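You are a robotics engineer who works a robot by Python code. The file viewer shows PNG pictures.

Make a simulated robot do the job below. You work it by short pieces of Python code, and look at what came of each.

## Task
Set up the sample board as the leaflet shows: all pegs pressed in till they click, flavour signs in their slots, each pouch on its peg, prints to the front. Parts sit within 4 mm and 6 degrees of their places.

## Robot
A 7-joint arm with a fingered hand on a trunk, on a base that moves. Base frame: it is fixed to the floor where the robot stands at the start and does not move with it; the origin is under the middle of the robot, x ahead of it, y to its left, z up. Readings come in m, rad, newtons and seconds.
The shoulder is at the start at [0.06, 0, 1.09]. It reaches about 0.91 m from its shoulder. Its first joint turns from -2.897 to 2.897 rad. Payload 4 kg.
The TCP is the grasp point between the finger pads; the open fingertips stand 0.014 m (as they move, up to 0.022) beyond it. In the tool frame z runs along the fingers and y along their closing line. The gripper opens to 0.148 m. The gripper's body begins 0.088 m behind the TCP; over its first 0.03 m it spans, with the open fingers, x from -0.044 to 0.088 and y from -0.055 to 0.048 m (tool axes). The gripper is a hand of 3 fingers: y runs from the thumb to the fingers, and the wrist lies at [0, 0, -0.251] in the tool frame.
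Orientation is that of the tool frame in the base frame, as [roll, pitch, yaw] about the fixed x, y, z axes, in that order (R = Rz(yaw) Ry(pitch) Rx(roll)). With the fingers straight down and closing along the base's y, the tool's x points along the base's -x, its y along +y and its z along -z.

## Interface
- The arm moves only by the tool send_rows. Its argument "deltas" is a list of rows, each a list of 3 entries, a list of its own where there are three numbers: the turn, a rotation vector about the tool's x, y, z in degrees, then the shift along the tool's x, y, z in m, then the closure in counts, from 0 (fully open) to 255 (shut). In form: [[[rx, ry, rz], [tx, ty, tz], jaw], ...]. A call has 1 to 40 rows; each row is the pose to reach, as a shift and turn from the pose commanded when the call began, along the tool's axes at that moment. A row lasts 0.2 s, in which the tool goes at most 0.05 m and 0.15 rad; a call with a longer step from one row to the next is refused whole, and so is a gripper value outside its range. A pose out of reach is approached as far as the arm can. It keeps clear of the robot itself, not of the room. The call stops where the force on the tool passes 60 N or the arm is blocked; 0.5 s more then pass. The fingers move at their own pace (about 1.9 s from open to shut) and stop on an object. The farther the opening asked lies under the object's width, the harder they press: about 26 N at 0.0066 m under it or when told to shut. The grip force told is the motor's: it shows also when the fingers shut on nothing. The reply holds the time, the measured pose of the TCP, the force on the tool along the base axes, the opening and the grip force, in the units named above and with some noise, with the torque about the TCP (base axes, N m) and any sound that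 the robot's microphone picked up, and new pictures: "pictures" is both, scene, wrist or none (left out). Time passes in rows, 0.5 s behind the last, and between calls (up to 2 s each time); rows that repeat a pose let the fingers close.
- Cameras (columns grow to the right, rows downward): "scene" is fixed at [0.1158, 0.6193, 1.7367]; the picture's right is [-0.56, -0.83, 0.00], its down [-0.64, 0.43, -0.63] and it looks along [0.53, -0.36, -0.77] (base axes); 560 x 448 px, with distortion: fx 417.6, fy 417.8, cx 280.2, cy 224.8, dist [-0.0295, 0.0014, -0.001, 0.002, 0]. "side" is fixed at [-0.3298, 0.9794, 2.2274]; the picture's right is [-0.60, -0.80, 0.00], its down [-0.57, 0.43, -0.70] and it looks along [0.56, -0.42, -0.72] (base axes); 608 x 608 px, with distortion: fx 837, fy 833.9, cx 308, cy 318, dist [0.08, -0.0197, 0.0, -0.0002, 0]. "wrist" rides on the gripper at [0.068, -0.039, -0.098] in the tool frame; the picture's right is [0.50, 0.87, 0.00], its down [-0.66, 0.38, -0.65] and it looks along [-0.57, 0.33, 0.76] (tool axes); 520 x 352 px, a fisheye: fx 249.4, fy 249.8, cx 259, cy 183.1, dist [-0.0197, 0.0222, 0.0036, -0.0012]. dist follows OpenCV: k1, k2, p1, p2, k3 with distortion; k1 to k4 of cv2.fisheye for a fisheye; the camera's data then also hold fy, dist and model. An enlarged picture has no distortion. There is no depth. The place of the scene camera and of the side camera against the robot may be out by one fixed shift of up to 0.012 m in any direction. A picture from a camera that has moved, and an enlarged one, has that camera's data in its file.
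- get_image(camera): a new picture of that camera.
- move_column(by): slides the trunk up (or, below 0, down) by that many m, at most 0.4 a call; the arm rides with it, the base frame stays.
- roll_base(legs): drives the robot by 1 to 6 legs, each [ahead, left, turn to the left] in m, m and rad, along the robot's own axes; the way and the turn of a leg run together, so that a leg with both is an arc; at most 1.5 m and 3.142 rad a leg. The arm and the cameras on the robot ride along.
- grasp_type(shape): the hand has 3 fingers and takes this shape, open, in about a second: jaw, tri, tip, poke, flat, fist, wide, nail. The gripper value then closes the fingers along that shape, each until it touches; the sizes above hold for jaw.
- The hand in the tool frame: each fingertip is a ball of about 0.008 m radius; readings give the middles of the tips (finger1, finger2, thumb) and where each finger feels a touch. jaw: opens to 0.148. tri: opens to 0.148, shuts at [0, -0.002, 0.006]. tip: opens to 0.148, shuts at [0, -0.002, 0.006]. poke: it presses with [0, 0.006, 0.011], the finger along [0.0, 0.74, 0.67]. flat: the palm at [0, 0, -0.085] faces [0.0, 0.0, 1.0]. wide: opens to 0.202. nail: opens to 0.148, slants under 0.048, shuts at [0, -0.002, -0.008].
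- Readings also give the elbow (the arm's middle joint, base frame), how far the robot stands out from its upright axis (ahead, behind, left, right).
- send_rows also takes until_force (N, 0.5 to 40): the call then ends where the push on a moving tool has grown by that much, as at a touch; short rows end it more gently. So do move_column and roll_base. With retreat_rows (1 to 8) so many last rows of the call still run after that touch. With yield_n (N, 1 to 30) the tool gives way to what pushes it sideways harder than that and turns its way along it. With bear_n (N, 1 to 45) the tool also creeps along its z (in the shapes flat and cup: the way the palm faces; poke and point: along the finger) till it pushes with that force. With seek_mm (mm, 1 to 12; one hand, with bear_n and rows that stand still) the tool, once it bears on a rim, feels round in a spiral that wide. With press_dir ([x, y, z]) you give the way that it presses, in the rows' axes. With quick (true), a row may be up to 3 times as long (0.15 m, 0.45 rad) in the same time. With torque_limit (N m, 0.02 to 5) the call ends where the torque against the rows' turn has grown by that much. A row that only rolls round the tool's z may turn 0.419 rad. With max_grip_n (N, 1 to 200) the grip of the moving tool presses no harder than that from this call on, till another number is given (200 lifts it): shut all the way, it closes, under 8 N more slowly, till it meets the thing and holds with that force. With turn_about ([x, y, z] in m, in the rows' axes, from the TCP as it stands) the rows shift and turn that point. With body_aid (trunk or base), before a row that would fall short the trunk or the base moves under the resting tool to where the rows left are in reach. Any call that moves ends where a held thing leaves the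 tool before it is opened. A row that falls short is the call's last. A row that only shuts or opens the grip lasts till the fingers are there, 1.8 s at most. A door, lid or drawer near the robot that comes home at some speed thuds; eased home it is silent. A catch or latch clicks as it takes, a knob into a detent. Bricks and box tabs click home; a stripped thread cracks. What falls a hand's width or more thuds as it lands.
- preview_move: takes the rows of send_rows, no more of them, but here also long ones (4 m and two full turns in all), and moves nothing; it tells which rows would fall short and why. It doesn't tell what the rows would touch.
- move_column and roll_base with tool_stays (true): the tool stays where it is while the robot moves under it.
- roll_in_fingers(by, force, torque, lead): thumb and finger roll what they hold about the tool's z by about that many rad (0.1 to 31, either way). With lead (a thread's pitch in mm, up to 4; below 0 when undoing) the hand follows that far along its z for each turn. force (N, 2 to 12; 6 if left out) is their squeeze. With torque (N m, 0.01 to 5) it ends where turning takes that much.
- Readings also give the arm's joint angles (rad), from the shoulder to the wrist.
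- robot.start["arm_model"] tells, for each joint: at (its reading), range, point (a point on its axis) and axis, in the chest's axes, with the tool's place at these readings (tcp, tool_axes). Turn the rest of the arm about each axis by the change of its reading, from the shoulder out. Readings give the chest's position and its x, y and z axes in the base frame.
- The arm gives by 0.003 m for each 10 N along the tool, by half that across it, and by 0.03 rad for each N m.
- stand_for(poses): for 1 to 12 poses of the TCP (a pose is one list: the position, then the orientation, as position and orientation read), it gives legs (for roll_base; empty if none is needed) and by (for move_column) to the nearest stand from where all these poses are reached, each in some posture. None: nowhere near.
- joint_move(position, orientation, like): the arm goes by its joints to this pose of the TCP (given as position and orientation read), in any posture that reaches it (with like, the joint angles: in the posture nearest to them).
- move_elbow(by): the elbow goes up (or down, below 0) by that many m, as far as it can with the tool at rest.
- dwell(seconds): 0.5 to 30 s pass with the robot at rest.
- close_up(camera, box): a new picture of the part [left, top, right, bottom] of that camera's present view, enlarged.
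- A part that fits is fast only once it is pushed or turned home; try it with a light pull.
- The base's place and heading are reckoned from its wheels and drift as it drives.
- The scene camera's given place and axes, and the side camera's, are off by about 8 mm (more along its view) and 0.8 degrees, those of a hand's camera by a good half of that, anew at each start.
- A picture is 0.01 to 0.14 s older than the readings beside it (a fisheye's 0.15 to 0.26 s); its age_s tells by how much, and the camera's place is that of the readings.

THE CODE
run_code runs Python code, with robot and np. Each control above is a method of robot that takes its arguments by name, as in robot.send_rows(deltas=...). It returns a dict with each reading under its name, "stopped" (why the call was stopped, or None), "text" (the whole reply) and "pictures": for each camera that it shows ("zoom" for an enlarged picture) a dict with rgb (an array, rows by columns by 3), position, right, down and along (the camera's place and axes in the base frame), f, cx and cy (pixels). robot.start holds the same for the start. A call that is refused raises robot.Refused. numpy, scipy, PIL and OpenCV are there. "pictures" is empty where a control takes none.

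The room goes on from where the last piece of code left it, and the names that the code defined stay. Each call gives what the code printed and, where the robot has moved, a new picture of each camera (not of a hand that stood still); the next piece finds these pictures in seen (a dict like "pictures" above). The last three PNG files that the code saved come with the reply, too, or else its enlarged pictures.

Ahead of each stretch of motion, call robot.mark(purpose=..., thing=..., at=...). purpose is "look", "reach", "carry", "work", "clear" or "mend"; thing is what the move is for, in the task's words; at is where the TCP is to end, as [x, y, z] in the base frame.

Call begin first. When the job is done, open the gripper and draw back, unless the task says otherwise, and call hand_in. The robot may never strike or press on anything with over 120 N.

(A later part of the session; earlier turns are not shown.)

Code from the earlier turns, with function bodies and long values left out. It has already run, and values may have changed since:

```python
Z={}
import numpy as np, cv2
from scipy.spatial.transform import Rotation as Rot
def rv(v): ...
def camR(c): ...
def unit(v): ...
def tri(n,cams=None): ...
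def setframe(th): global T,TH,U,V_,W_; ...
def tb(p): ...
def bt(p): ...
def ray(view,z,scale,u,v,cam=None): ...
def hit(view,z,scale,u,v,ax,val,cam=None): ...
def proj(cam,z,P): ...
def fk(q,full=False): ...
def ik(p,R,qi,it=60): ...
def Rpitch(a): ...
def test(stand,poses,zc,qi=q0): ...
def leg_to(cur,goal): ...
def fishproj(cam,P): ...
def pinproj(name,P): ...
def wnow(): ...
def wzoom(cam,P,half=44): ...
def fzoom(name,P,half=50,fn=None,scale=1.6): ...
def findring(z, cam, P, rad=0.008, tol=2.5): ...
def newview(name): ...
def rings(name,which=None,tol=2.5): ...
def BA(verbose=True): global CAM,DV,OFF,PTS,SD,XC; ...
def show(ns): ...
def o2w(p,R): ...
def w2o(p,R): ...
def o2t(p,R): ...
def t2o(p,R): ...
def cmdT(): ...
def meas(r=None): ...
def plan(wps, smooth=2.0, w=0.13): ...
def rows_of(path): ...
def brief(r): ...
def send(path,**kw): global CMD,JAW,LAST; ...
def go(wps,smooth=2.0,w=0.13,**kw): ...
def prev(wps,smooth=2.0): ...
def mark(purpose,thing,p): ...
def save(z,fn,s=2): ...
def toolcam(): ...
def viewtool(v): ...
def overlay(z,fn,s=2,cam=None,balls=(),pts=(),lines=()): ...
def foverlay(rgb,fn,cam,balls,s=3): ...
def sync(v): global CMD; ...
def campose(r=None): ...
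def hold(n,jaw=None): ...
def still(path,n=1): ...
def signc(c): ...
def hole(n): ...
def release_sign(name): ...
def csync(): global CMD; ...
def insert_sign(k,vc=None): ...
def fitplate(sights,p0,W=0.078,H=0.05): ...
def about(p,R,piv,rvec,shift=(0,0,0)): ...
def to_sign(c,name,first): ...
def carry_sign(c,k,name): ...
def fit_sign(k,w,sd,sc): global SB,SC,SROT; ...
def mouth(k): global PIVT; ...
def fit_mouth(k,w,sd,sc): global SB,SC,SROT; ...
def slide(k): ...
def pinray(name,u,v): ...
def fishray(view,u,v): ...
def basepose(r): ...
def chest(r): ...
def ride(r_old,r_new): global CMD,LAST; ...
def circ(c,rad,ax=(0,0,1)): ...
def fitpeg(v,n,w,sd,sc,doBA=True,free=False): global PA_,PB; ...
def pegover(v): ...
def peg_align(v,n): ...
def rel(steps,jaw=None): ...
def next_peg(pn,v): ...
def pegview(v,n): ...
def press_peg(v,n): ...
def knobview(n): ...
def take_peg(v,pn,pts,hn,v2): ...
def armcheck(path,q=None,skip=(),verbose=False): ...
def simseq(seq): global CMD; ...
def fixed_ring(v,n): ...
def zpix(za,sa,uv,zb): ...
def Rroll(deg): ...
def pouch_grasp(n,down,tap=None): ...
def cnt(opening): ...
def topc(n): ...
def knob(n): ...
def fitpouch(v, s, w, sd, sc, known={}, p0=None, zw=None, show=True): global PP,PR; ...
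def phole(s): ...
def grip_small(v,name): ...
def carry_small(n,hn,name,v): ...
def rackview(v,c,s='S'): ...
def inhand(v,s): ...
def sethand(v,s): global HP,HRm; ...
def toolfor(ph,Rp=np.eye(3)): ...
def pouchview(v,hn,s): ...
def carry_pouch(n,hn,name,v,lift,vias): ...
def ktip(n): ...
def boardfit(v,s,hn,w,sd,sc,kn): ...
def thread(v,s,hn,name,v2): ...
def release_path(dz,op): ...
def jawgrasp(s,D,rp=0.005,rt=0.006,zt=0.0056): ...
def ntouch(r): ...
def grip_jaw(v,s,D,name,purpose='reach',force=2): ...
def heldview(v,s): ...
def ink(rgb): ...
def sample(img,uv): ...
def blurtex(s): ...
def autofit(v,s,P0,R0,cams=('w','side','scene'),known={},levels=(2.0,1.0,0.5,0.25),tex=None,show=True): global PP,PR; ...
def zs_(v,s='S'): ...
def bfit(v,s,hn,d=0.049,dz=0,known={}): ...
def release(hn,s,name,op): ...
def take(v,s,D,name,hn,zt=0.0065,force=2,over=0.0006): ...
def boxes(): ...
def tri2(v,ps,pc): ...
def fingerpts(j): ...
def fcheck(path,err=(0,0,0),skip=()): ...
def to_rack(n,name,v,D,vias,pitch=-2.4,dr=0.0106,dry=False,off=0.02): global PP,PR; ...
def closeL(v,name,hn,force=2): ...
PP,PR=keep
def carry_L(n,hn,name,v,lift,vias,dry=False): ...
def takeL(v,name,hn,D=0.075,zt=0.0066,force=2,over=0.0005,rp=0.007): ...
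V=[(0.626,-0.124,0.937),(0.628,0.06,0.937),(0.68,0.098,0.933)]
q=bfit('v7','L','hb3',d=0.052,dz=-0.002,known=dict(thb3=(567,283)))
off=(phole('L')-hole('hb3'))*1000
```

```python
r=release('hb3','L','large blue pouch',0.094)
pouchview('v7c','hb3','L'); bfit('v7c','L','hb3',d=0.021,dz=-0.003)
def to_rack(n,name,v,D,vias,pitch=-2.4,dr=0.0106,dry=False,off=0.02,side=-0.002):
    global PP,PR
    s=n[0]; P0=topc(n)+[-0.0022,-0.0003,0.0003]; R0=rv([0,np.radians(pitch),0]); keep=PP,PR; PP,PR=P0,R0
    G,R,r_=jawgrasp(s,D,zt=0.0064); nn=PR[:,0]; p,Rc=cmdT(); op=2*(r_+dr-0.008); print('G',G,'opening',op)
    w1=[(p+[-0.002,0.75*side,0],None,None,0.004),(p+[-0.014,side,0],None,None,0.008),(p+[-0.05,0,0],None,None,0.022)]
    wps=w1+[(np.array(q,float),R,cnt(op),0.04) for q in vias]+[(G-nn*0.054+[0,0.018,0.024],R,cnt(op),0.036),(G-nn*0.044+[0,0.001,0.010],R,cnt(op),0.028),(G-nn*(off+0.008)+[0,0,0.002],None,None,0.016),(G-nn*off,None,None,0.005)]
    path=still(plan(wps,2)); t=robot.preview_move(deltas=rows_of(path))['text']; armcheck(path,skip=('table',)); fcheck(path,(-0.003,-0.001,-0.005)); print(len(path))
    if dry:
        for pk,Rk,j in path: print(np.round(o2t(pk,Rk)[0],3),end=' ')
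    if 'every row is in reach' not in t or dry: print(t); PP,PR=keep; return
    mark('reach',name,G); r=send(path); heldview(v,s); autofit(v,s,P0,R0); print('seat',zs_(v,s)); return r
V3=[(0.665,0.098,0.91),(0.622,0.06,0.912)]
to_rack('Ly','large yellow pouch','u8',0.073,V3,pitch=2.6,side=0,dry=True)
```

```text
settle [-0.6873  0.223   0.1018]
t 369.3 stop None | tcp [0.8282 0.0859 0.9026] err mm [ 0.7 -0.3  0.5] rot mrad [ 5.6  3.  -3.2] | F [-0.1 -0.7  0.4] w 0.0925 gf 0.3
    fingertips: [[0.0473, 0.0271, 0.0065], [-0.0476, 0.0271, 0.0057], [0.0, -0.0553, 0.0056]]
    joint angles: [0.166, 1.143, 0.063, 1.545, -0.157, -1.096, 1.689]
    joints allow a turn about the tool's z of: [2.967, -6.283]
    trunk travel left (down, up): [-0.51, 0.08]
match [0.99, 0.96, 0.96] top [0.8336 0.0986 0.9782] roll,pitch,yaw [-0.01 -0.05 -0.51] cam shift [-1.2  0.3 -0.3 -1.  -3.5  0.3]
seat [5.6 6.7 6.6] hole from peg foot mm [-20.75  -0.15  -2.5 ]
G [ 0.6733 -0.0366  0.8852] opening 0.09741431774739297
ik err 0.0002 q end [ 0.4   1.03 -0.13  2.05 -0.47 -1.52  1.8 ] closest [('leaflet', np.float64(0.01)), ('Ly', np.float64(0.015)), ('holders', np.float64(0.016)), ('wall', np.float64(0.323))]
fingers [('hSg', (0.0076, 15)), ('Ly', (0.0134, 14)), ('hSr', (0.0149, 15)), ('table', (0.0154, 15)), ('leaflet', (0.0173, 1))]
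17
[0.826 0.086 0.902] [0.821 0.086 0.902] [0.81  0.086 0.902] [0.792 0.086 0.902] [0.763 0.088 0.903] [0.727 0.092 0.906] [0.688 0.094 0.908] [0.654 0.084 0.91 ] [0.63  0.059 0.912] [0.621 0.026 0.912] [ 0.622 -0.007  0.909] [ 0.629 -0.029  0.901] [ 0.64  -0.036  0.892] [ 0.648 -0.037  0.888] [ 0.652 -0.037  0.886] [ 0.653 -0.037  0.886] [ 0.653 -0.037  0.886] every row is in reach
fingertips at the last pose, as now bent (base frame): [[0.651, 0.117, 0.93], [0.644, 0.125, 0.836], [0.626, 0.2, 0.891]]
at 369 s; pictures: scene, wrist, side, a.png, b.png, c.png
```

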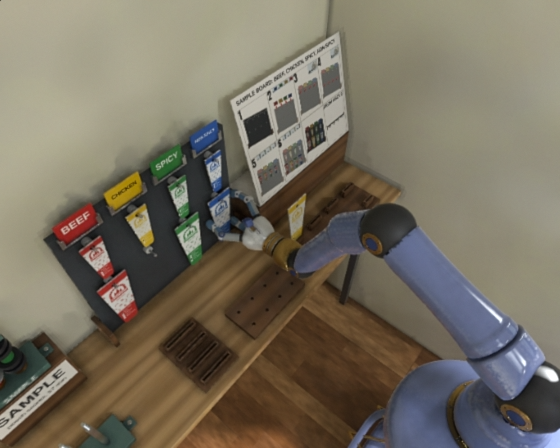

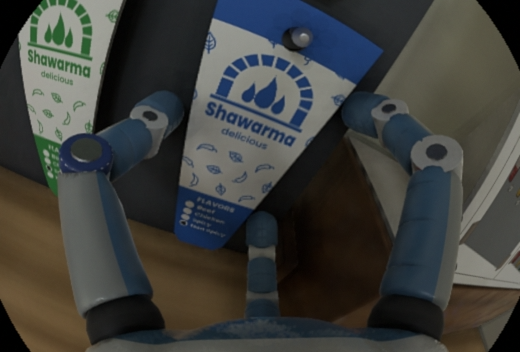

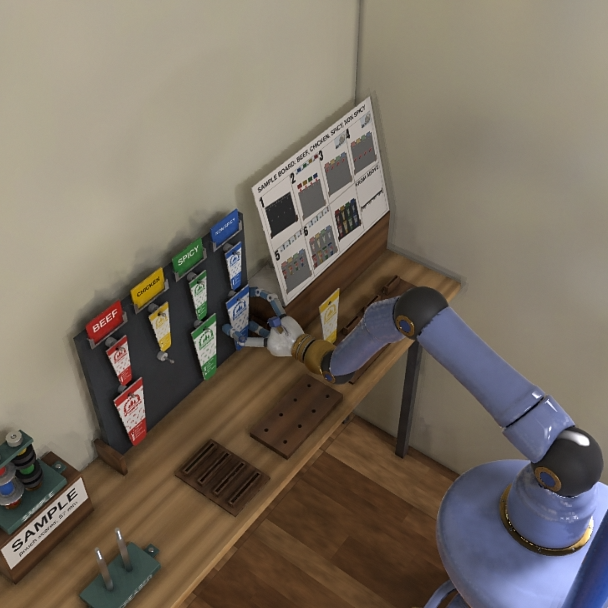

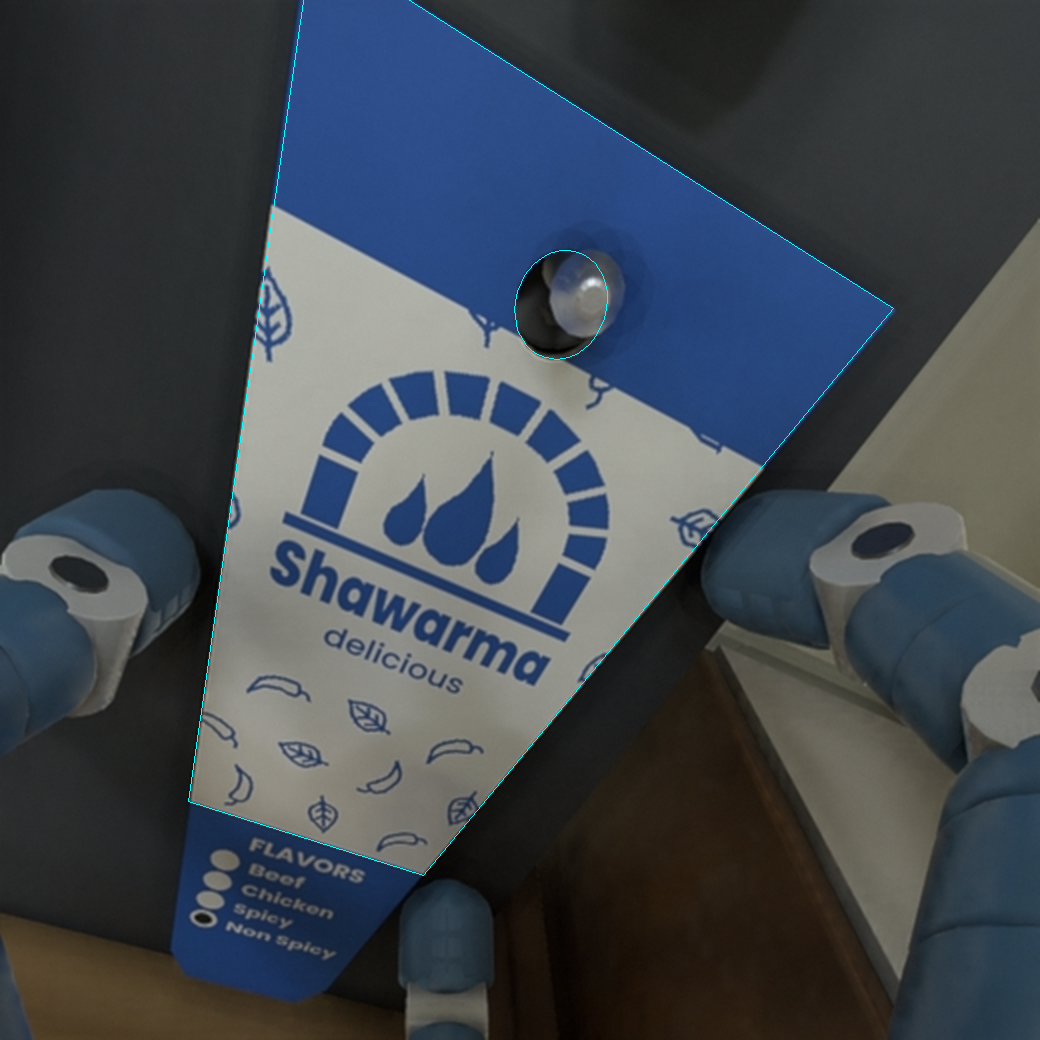

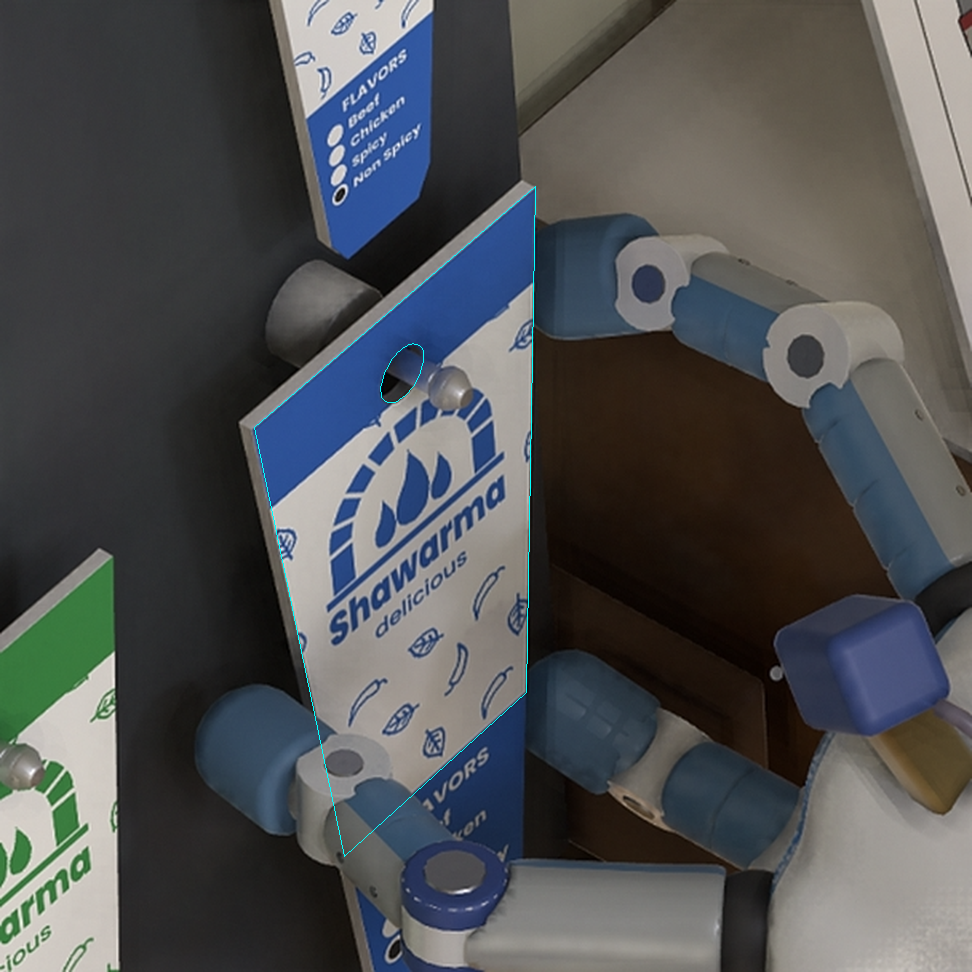

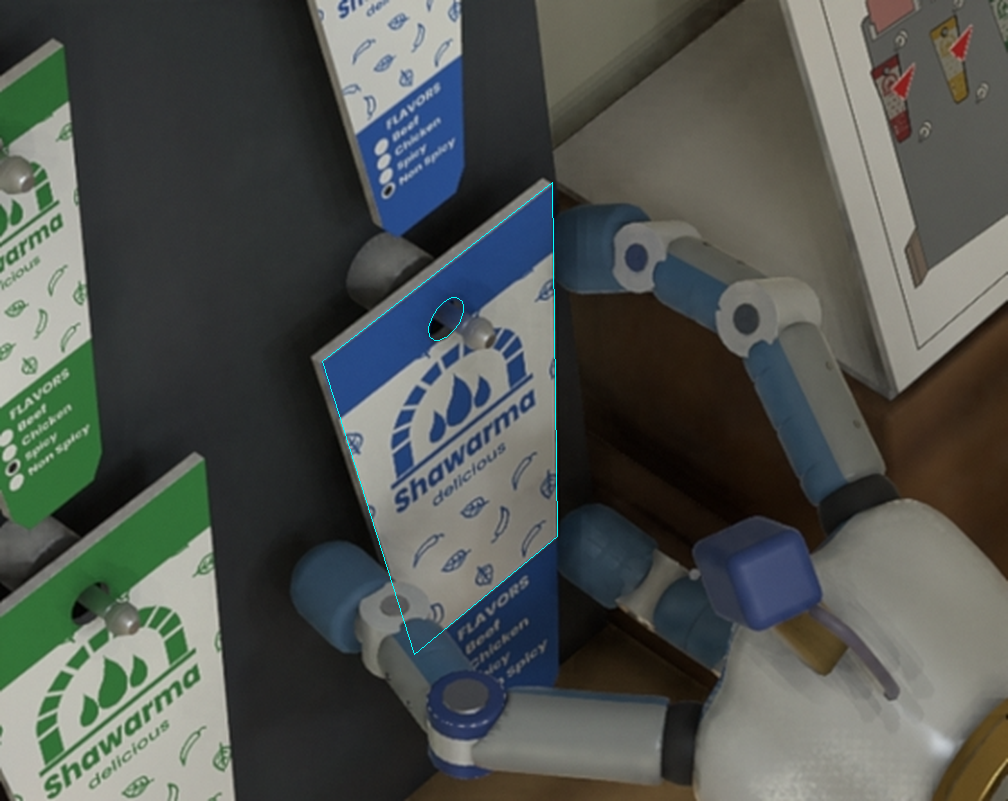

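```python
r=to_rack('Ly','large yellow pouch','u8',0.073,V3,pitch=2.6,side=0)
```

```text
G [ 0.6733 -0.0366  0.8852] opening 0.09741431774739297
ik err 0.0002 q end [ 0.4   1.03 -0.13  2.05 -0.47 -1.52  1.8 ] closest [('leaflet', np.float64(0.01)), ('Ly', np.float64(0.015)), ('holders', np.float64(0.016)), ('wall', np.float64(0.323))]
fingers [('hSg', (0.0076, 15)), ('Ly', (0.0134, 14)), ('hSr', (0.0149, 15)), ('table', (0.0154, 15)), ('leaflet', (0.0173, 1))]
17
t 373.0 stop None | tcp [ 0.6528 -0.0362  0.8865] err mm [-0.5  0.4  0.4] rot mrad [-0.3  4.9 -0.3] | F [ 0.4 -0.3  0.5] w 0.0962 gf 0.0
    fingertips: [[0.0489, 0.0282, 0.006], [-0.0494, 0.0277, 0.0061], [-0.0004, -0.0559, 0.0052]]
    joint angles: [0.391, 1.026, -0.14, 2.049, -0.468, -1.511, 1.808]
    joints allow a turn about the tool's z of: [2.967, -6.283]
    trunk travel left (down, up): [-0.51, 0.08]
match [1.0, 0.99, 0.97] top [ 0.6812 -0.0249  0.9586] roll,pitch,yaw [-0.1   2.09  0.03] cam shift [-2.  -0.6 -0.2 -1.5 -1.3  0.8]
seat [27.4 28.3 27.7]
at 373 s; pictures: scene, wrist, side, a.png, b.png, c.png
```

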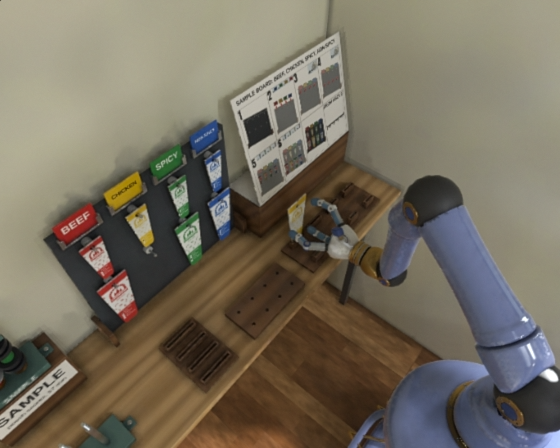

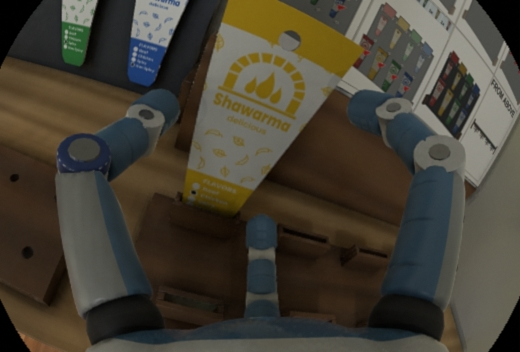

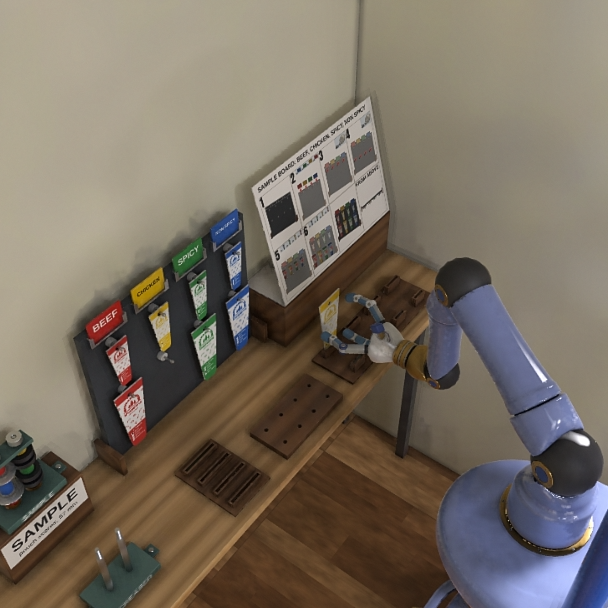

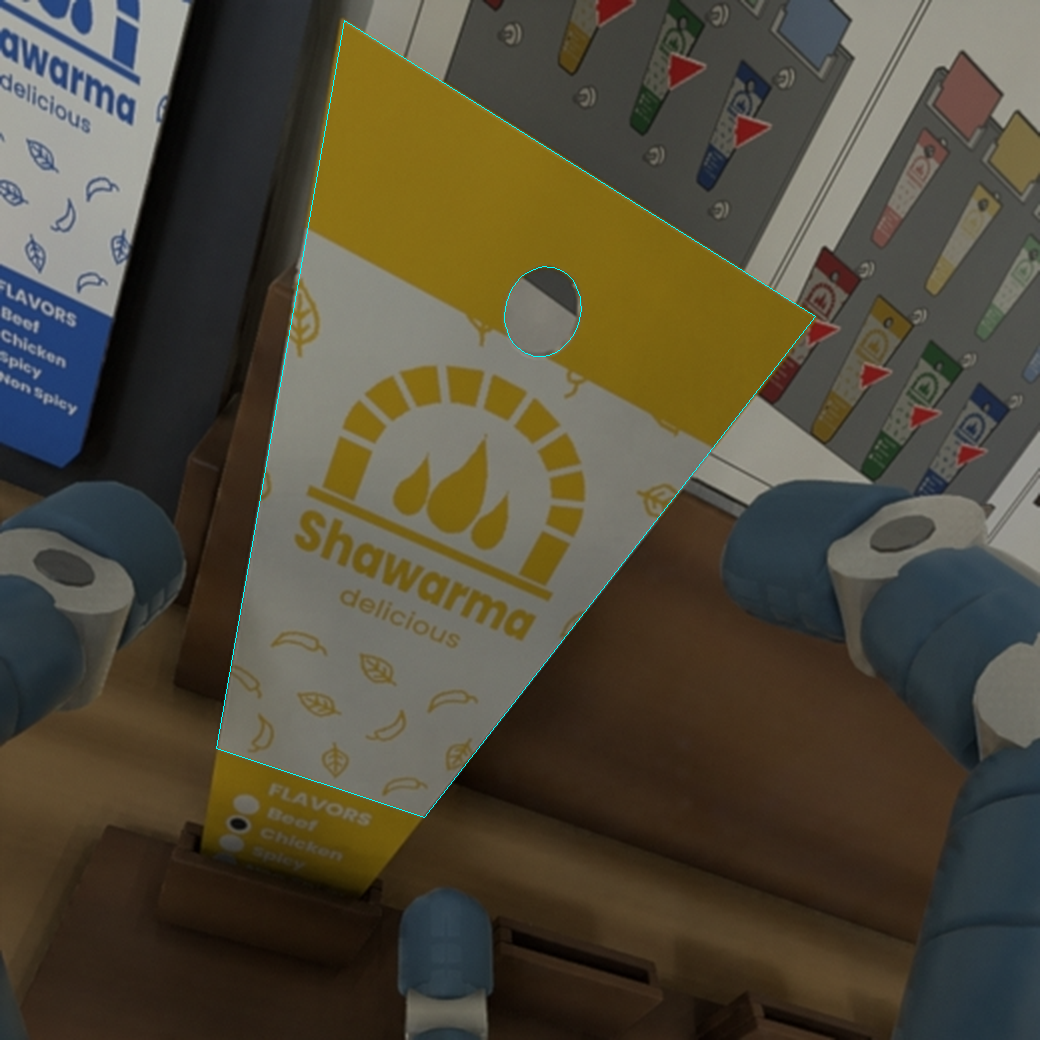

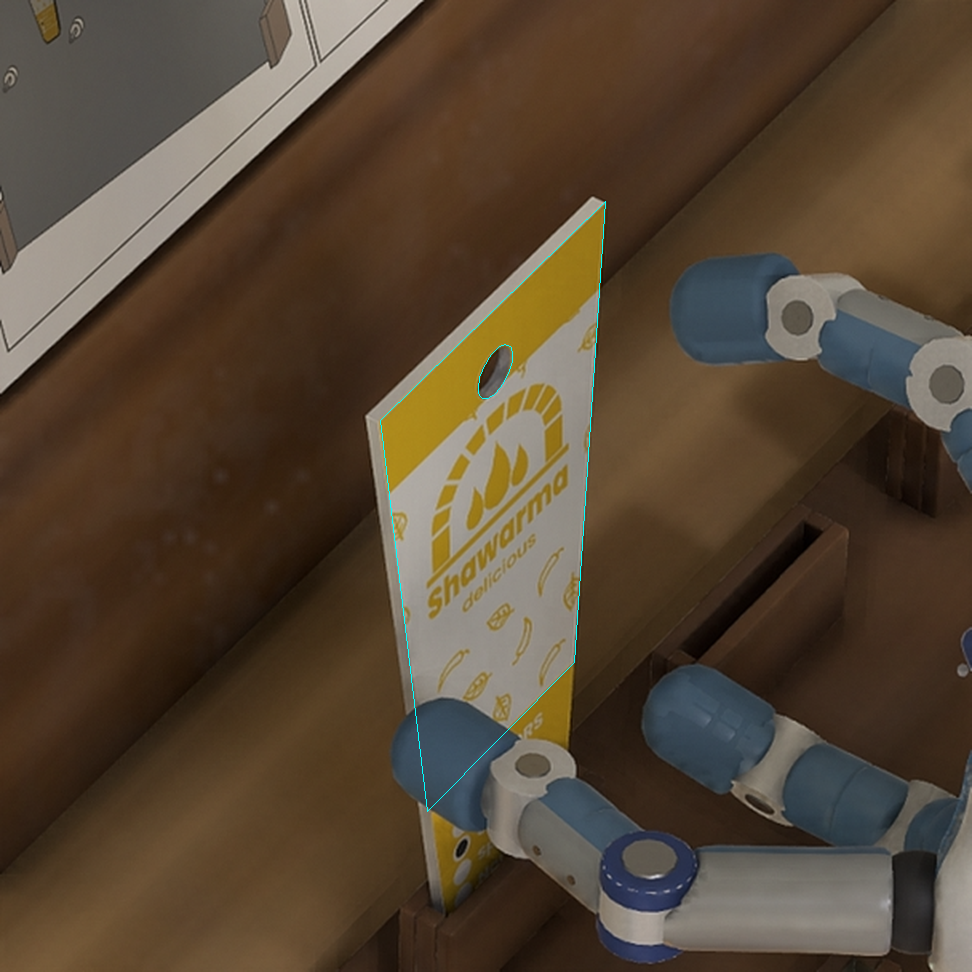

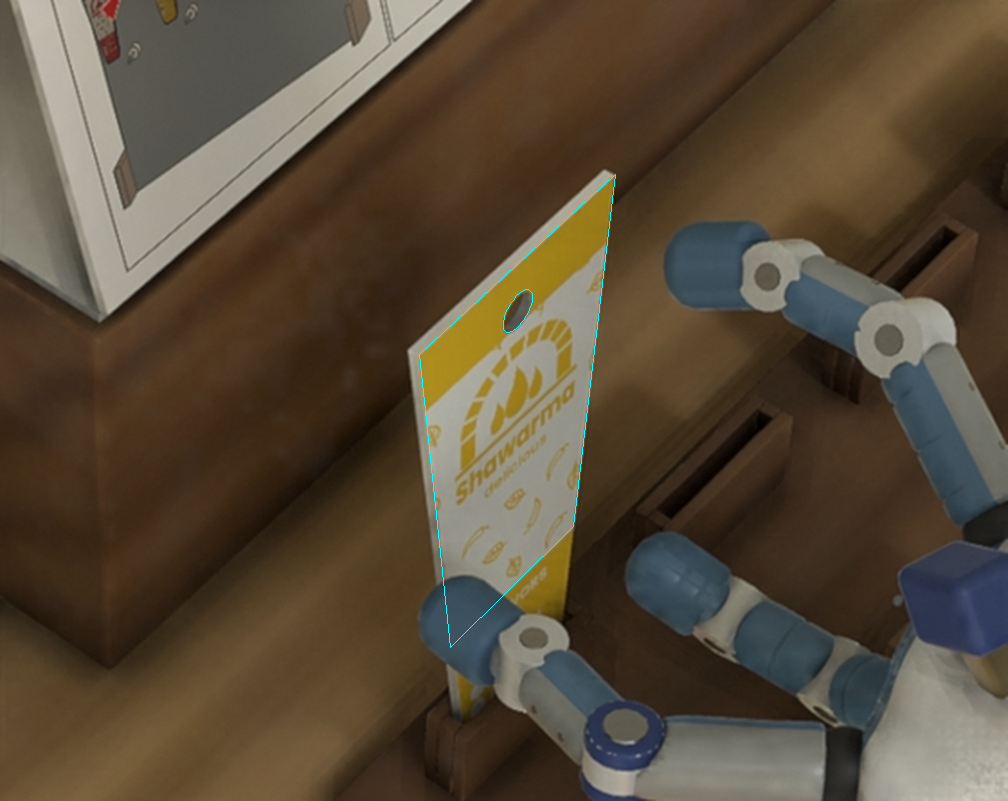

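```python
r=takeL('u8','large yellow pouch','hb1')
```

```text
sync [-1.1  0.5  1. ] [-2.6  2.4 -0.8]
from [-20.6   0.8   3.2]
t 374.5 stop None | tcp [ 0.6753 -0.0374  0.883 ] err mm [ 2.4 -0.4 -0.9] rot mrad [ 1.3  1.7 -2.5] | F [ 0.4 -0.   0.4] w 0.0962 gf 0.1
    fingertips: [[0.0489, 0.0282, 0.006], [-0.0494, 0.0277, 0.0061], [-0.0004, -0.0559, 0.0052]]
    joint angles: [0.386, 1.056, -0.122, 1.974, -0.45, -1.475, 1.815]
    joints allow a turn about the tool's z of: [2.967, -6.109]
    trunk travel left (down, up): [-0.51, 0.08]
match [1.0, 0.97, 0.96] top [ 0.6812 -0.0249  0.9586] roll,pitch,yaw [-0.08  2.1   0.03] cam shift [-1.1 -0.5  0.3 -1.9 -1.9  1.1]
seat [6.9 6.8 6.8] off [0.2 0.4 0.6]
t 376.0 stop None | tcp [ 0.6752 -0.0374  0.8832] err mm [ 2.4 -0.5 -0.7] rot mrad [-0.6  1.  -4.5] | F [ 0.8  0.7 -0.2] w 0.0745 gf 1.9
    mean force: [-0.1, 0.16, -0.05]
    fingertips: [[0.0375, 0.0217, 0.0058], [-0.0337, 0.0202, 0.0058], [0.0003, -0.0483, 0.0061]]
    touch: [-, [-0.0345, 0.0136, 0.0047], [0.0015, -0.0422, 0.0057]]
    joint angles: [0.386, 1.056, -0.122, 1.974, -0.45, -1.475, 1.815]
    joints allow a turn about the tool's z of: [2.967, -6.109]
    trunk travel left (down, up): [-0.51, 0.08]
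match [1.0, 0.97, 0.95] top [ 0.6832 -0.0272  0.9576] roll,pitch,yaw [ 0.18  2.58 -0.4 ] cam shift [ 1.  -2.1 -1.7  1.3 -0.2  0.4]
seat closed [6.8 6.  6.9]
t 377.5 stop None | tcp [ 0.6744 -0.0378  0.8943] err mm [ 1.7 -0.9 -1.6] rot mrad [ 1.3  1.6 -3.5] | F [-0.1 -0.3  0.2] w 0.0654 gf 2.4
    fingertips: [[0.031, 0.0187, 0.006], [-0.0313, 0.0187, 0.0053], [-0.001, -0.0444, 0.0056]]
    touch: [[0.0307, 0.0146, 0.0059], [-0.0308, 0.0128, 0.0054], [0.0005, -0.043, 0.0061]]
    joint angles: [0.386, 1.019, -0.122, 1.991, -0.456, -1.459, 1.822]
    joints allow a turn about the tool's z of: [2.967, -6.283]
    trunk travel left (down, up): [-0.51, 0.08]
match [1.0, 0.96, 0.95] top [ 0.682  -0.0265  0.9739] roll,pitch,yaw [ 0.54  2.23 -0.9 ] cam shift [ 0.7 -2.4 -1.3 -0.8 -1.6  0.6]
seat lifted [5.4 5.2 6.4]
at 378 s; pictures: scene, wrist, side, a.png, b.png, c.png
```

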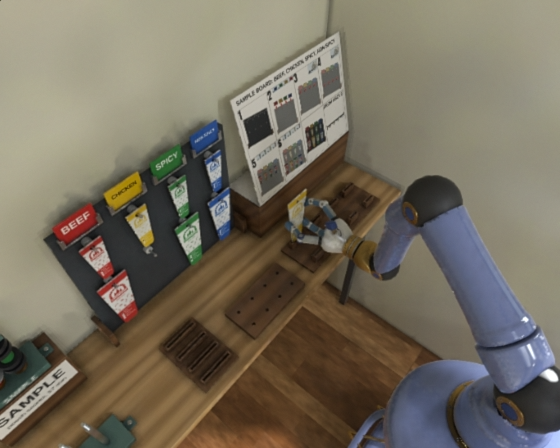

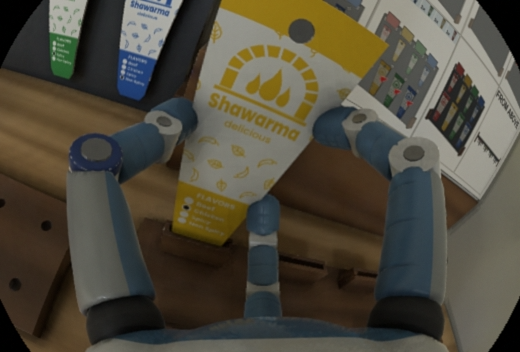

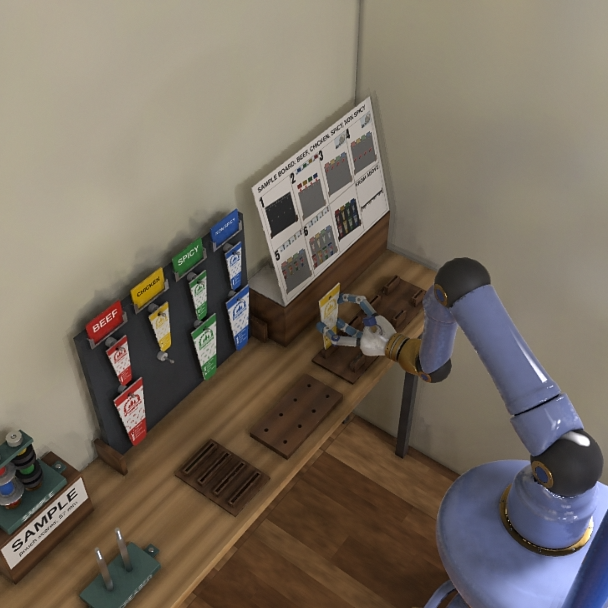

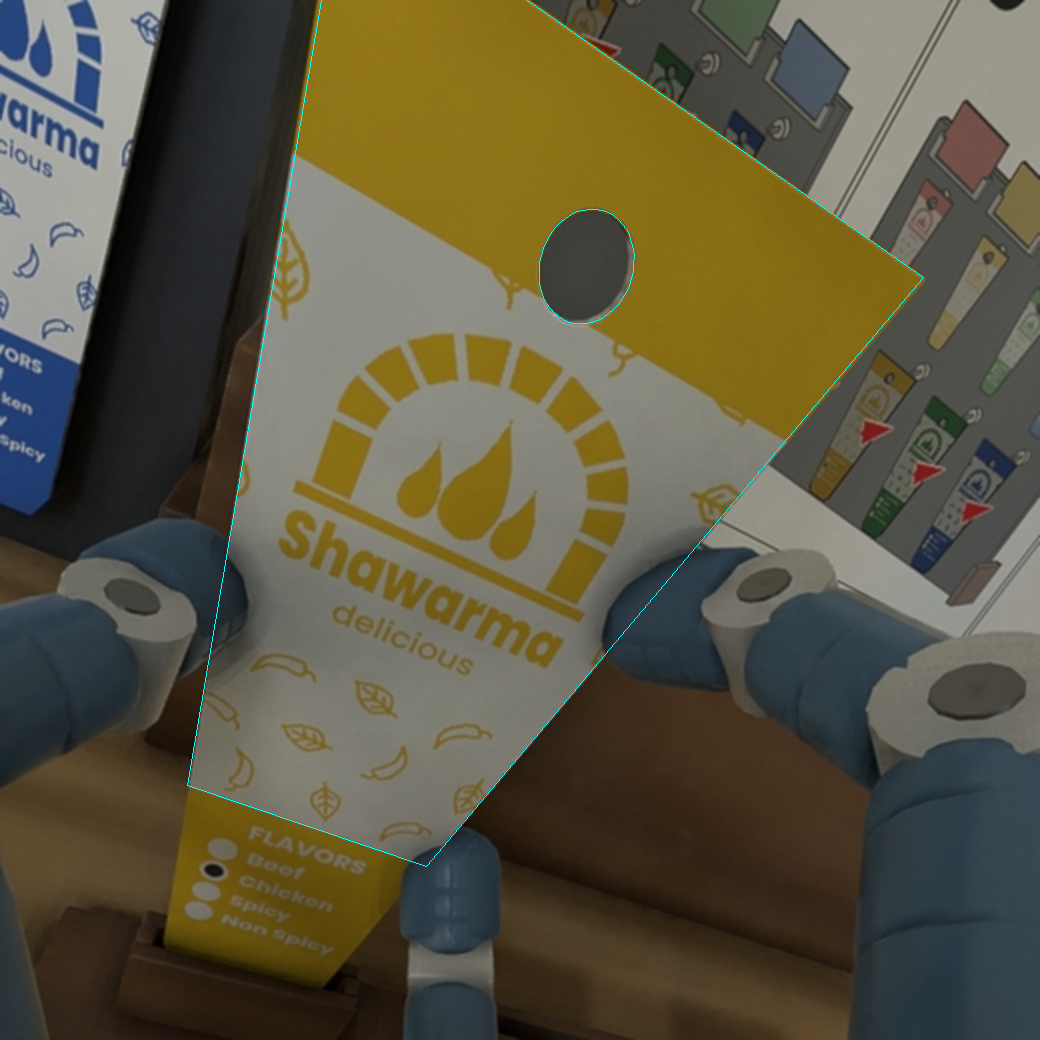

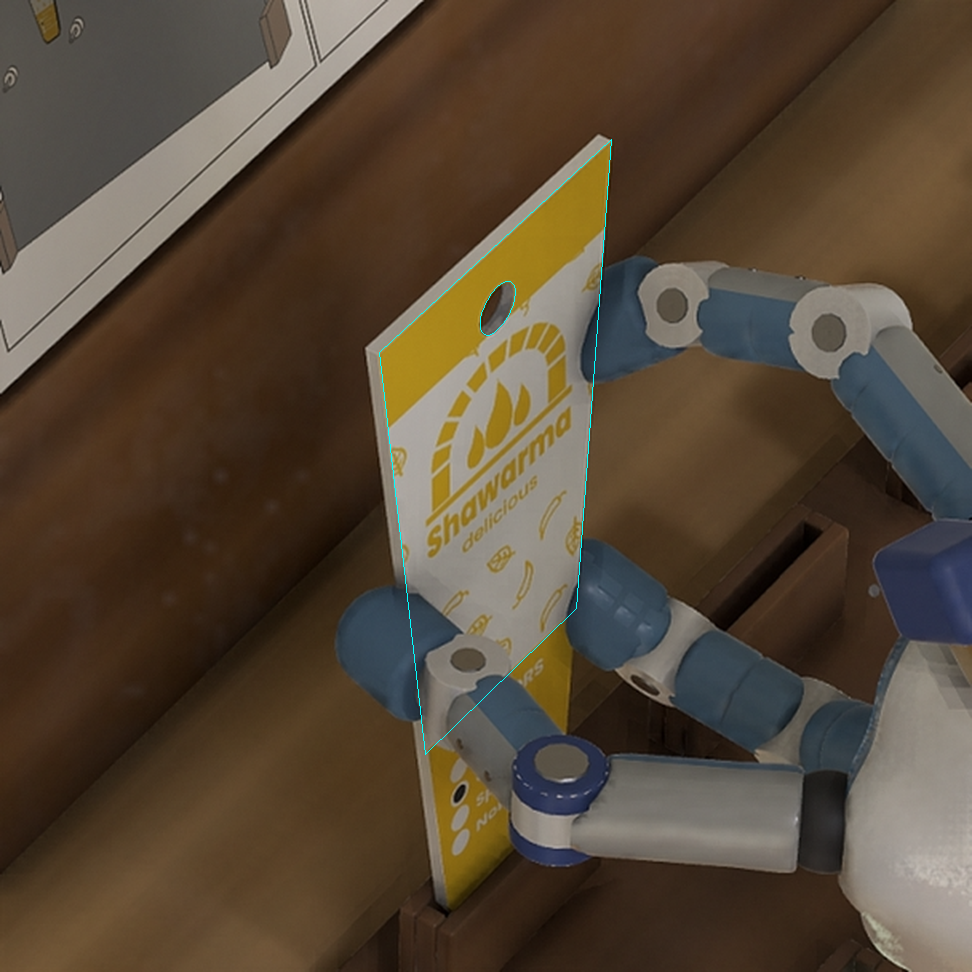

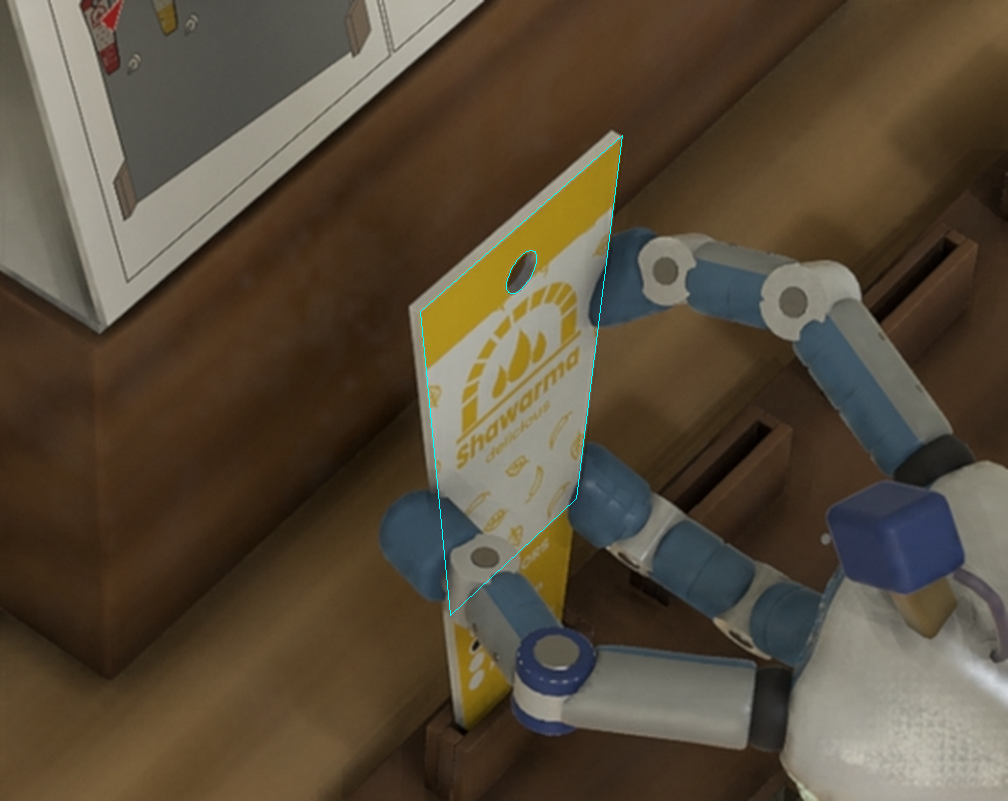

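```python
p0,R0_=viewtool('u8d'); print(HP)
heldview('u8e','L'); autofit('u8e','L',PP,PR); print(zs_('u8e','L'))
p,R=viewtool('u8e'); print(R.T@(phole('L')-p), np.degrees(Rot.from_matrix(R.T@PR@HRm.T).as_rotvec()))
d=np.abs(Z['u8e']['rgb'].astype(int)-Z['u8d']['rgb'].astype(int)).max(2); print(d.mean())
from PIL import Image
Image.fromarray(np.uint8(np.clip(d*4,0,255))).resize((1040,1040)).save('c.png')
```

```text
[ 0.0629 -0.0185  0.0061]
match [1.0, 0.96, 0.95] top [ 0.682  -0.0265  0.9739] roll,pitch,yaw [ 0.55  2.23 -0.89] cam shift [ 0.7 -2.3 -1.2 -0.7 -1.6  0.7]
[5.4 5.2 6.4]
[ 0.0629 -0.0185  0.0061] [0.0037 0.0002 0.0004]
3.9666272189349114
at 378 s; pictures: a.png, b.png, c.png
```

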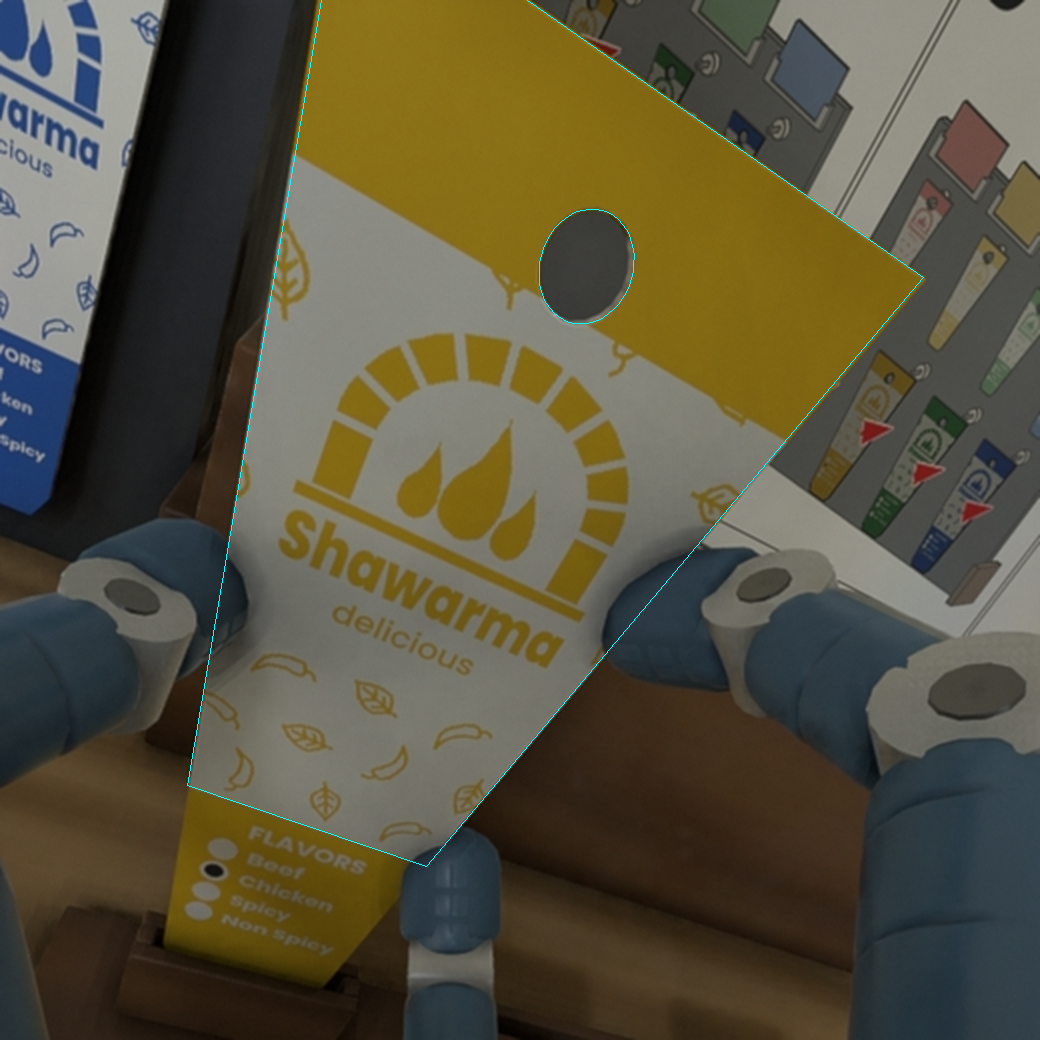

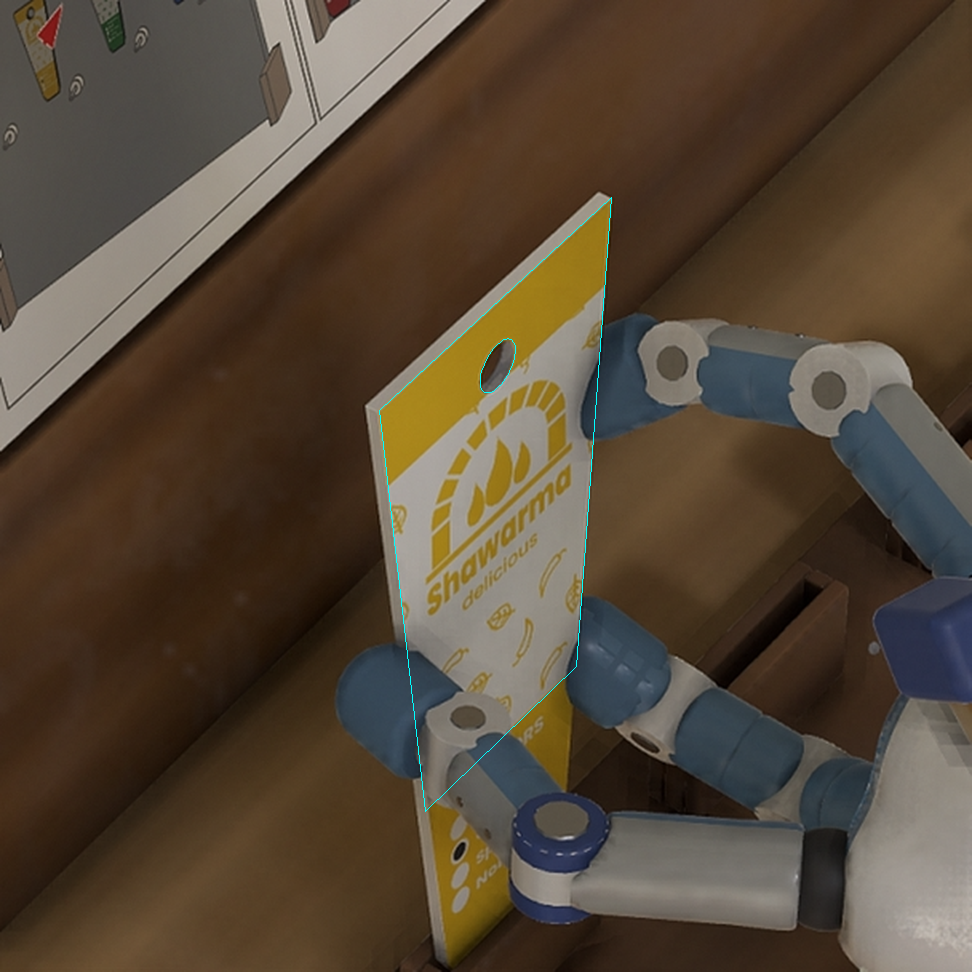

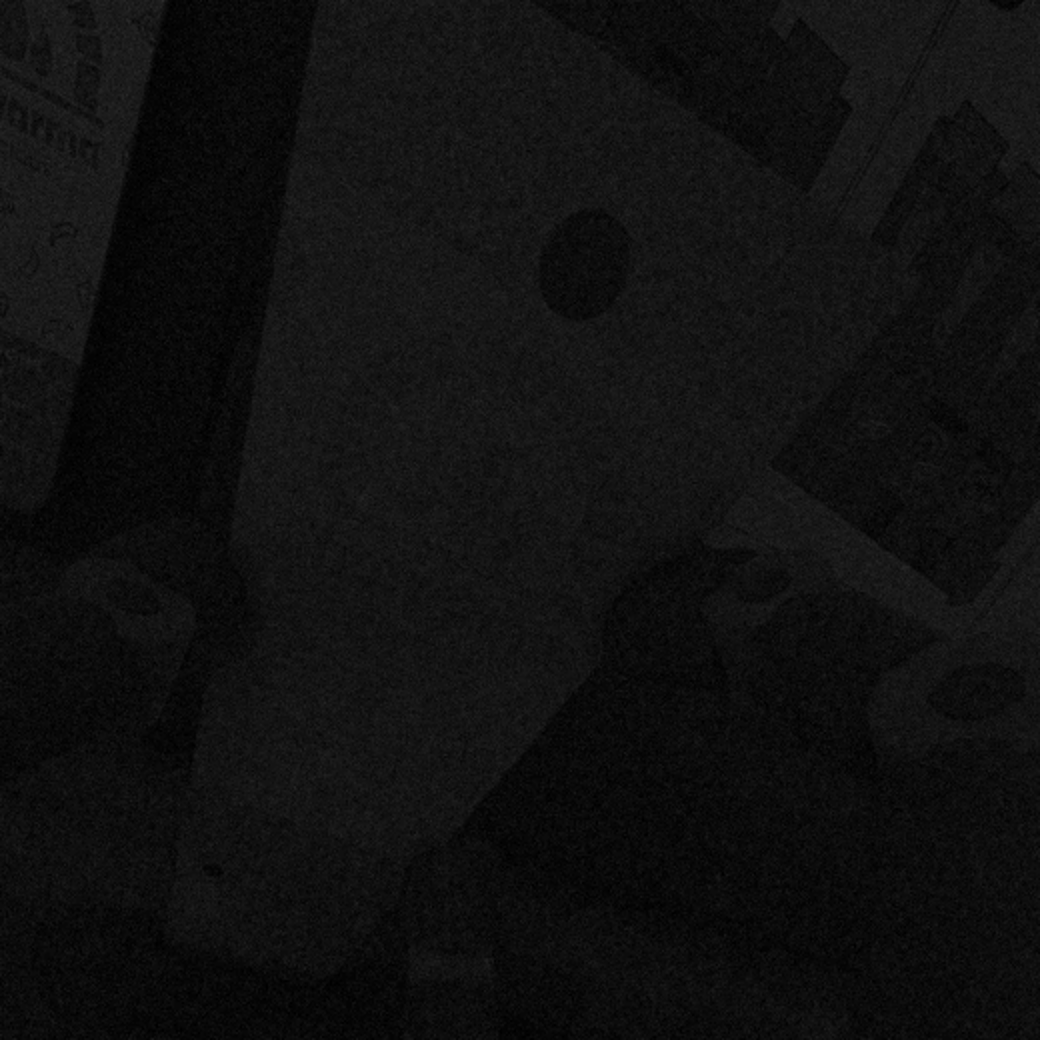

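```python
p,R=cmdT()
r=send(plan([(p+PR[:,2]*0.003,None,None,0.0015)],1))
heldview('u8f','L'); autofit('u8f','L',PP+PR[:,2]*0.003,PR); print(zs_('u8f','L'))
p,R=viewtool('u8f'); print(R.T@(phole('L')-p), np.degrees(Rot.from_matrix(R.T@PR@HRm.T).as_rotvec()))
```

```text
t 378.6 stop None | tcp [ 0.6745 -0.0395  0.8969] err mm [ 1.7 -2.5 -2. ] rot mrad [ 1.3  1.7 -2.5] | F [-0.8  0.4 -0.4] w 0.0655 gf 2.1
    fingertips: [[0.031, 0.0187, 0.006], [-0.0313, 0.0187, 0.0053], [-0.001, -0.0444, 0.0056]]
    touch: [[0.031, 0.015, 0.0067], [-0.0314, 0.0128, 0.0064], [0.0012, -0.0418, 0.0057]]
    joint angles: [0.386, 1.012, -0.122, 1.995, -0.456, -1.454, 1.824]
    joints allow a turn about the tool's z of: [2.967, -6.283]
    trunk travel left (down, up): [-0.51, 0.08]
match [1.0, 0.96, 0.95] top [ 0.6815 -0.0258  0.9783] roll,pitch,yaw [ 0.83  2.15 -0.95] cam shift [-1.3 -0.5 -0.5 -0.5 -1.5  0.8]
[5.4 5.3 6.4]
[ 0.063  -0.0183  0.006 ] [-0.0075  0.0677  0.3255]
at 379 s; pictures: scene, wrist, side, a.png, b.png, c.png
```

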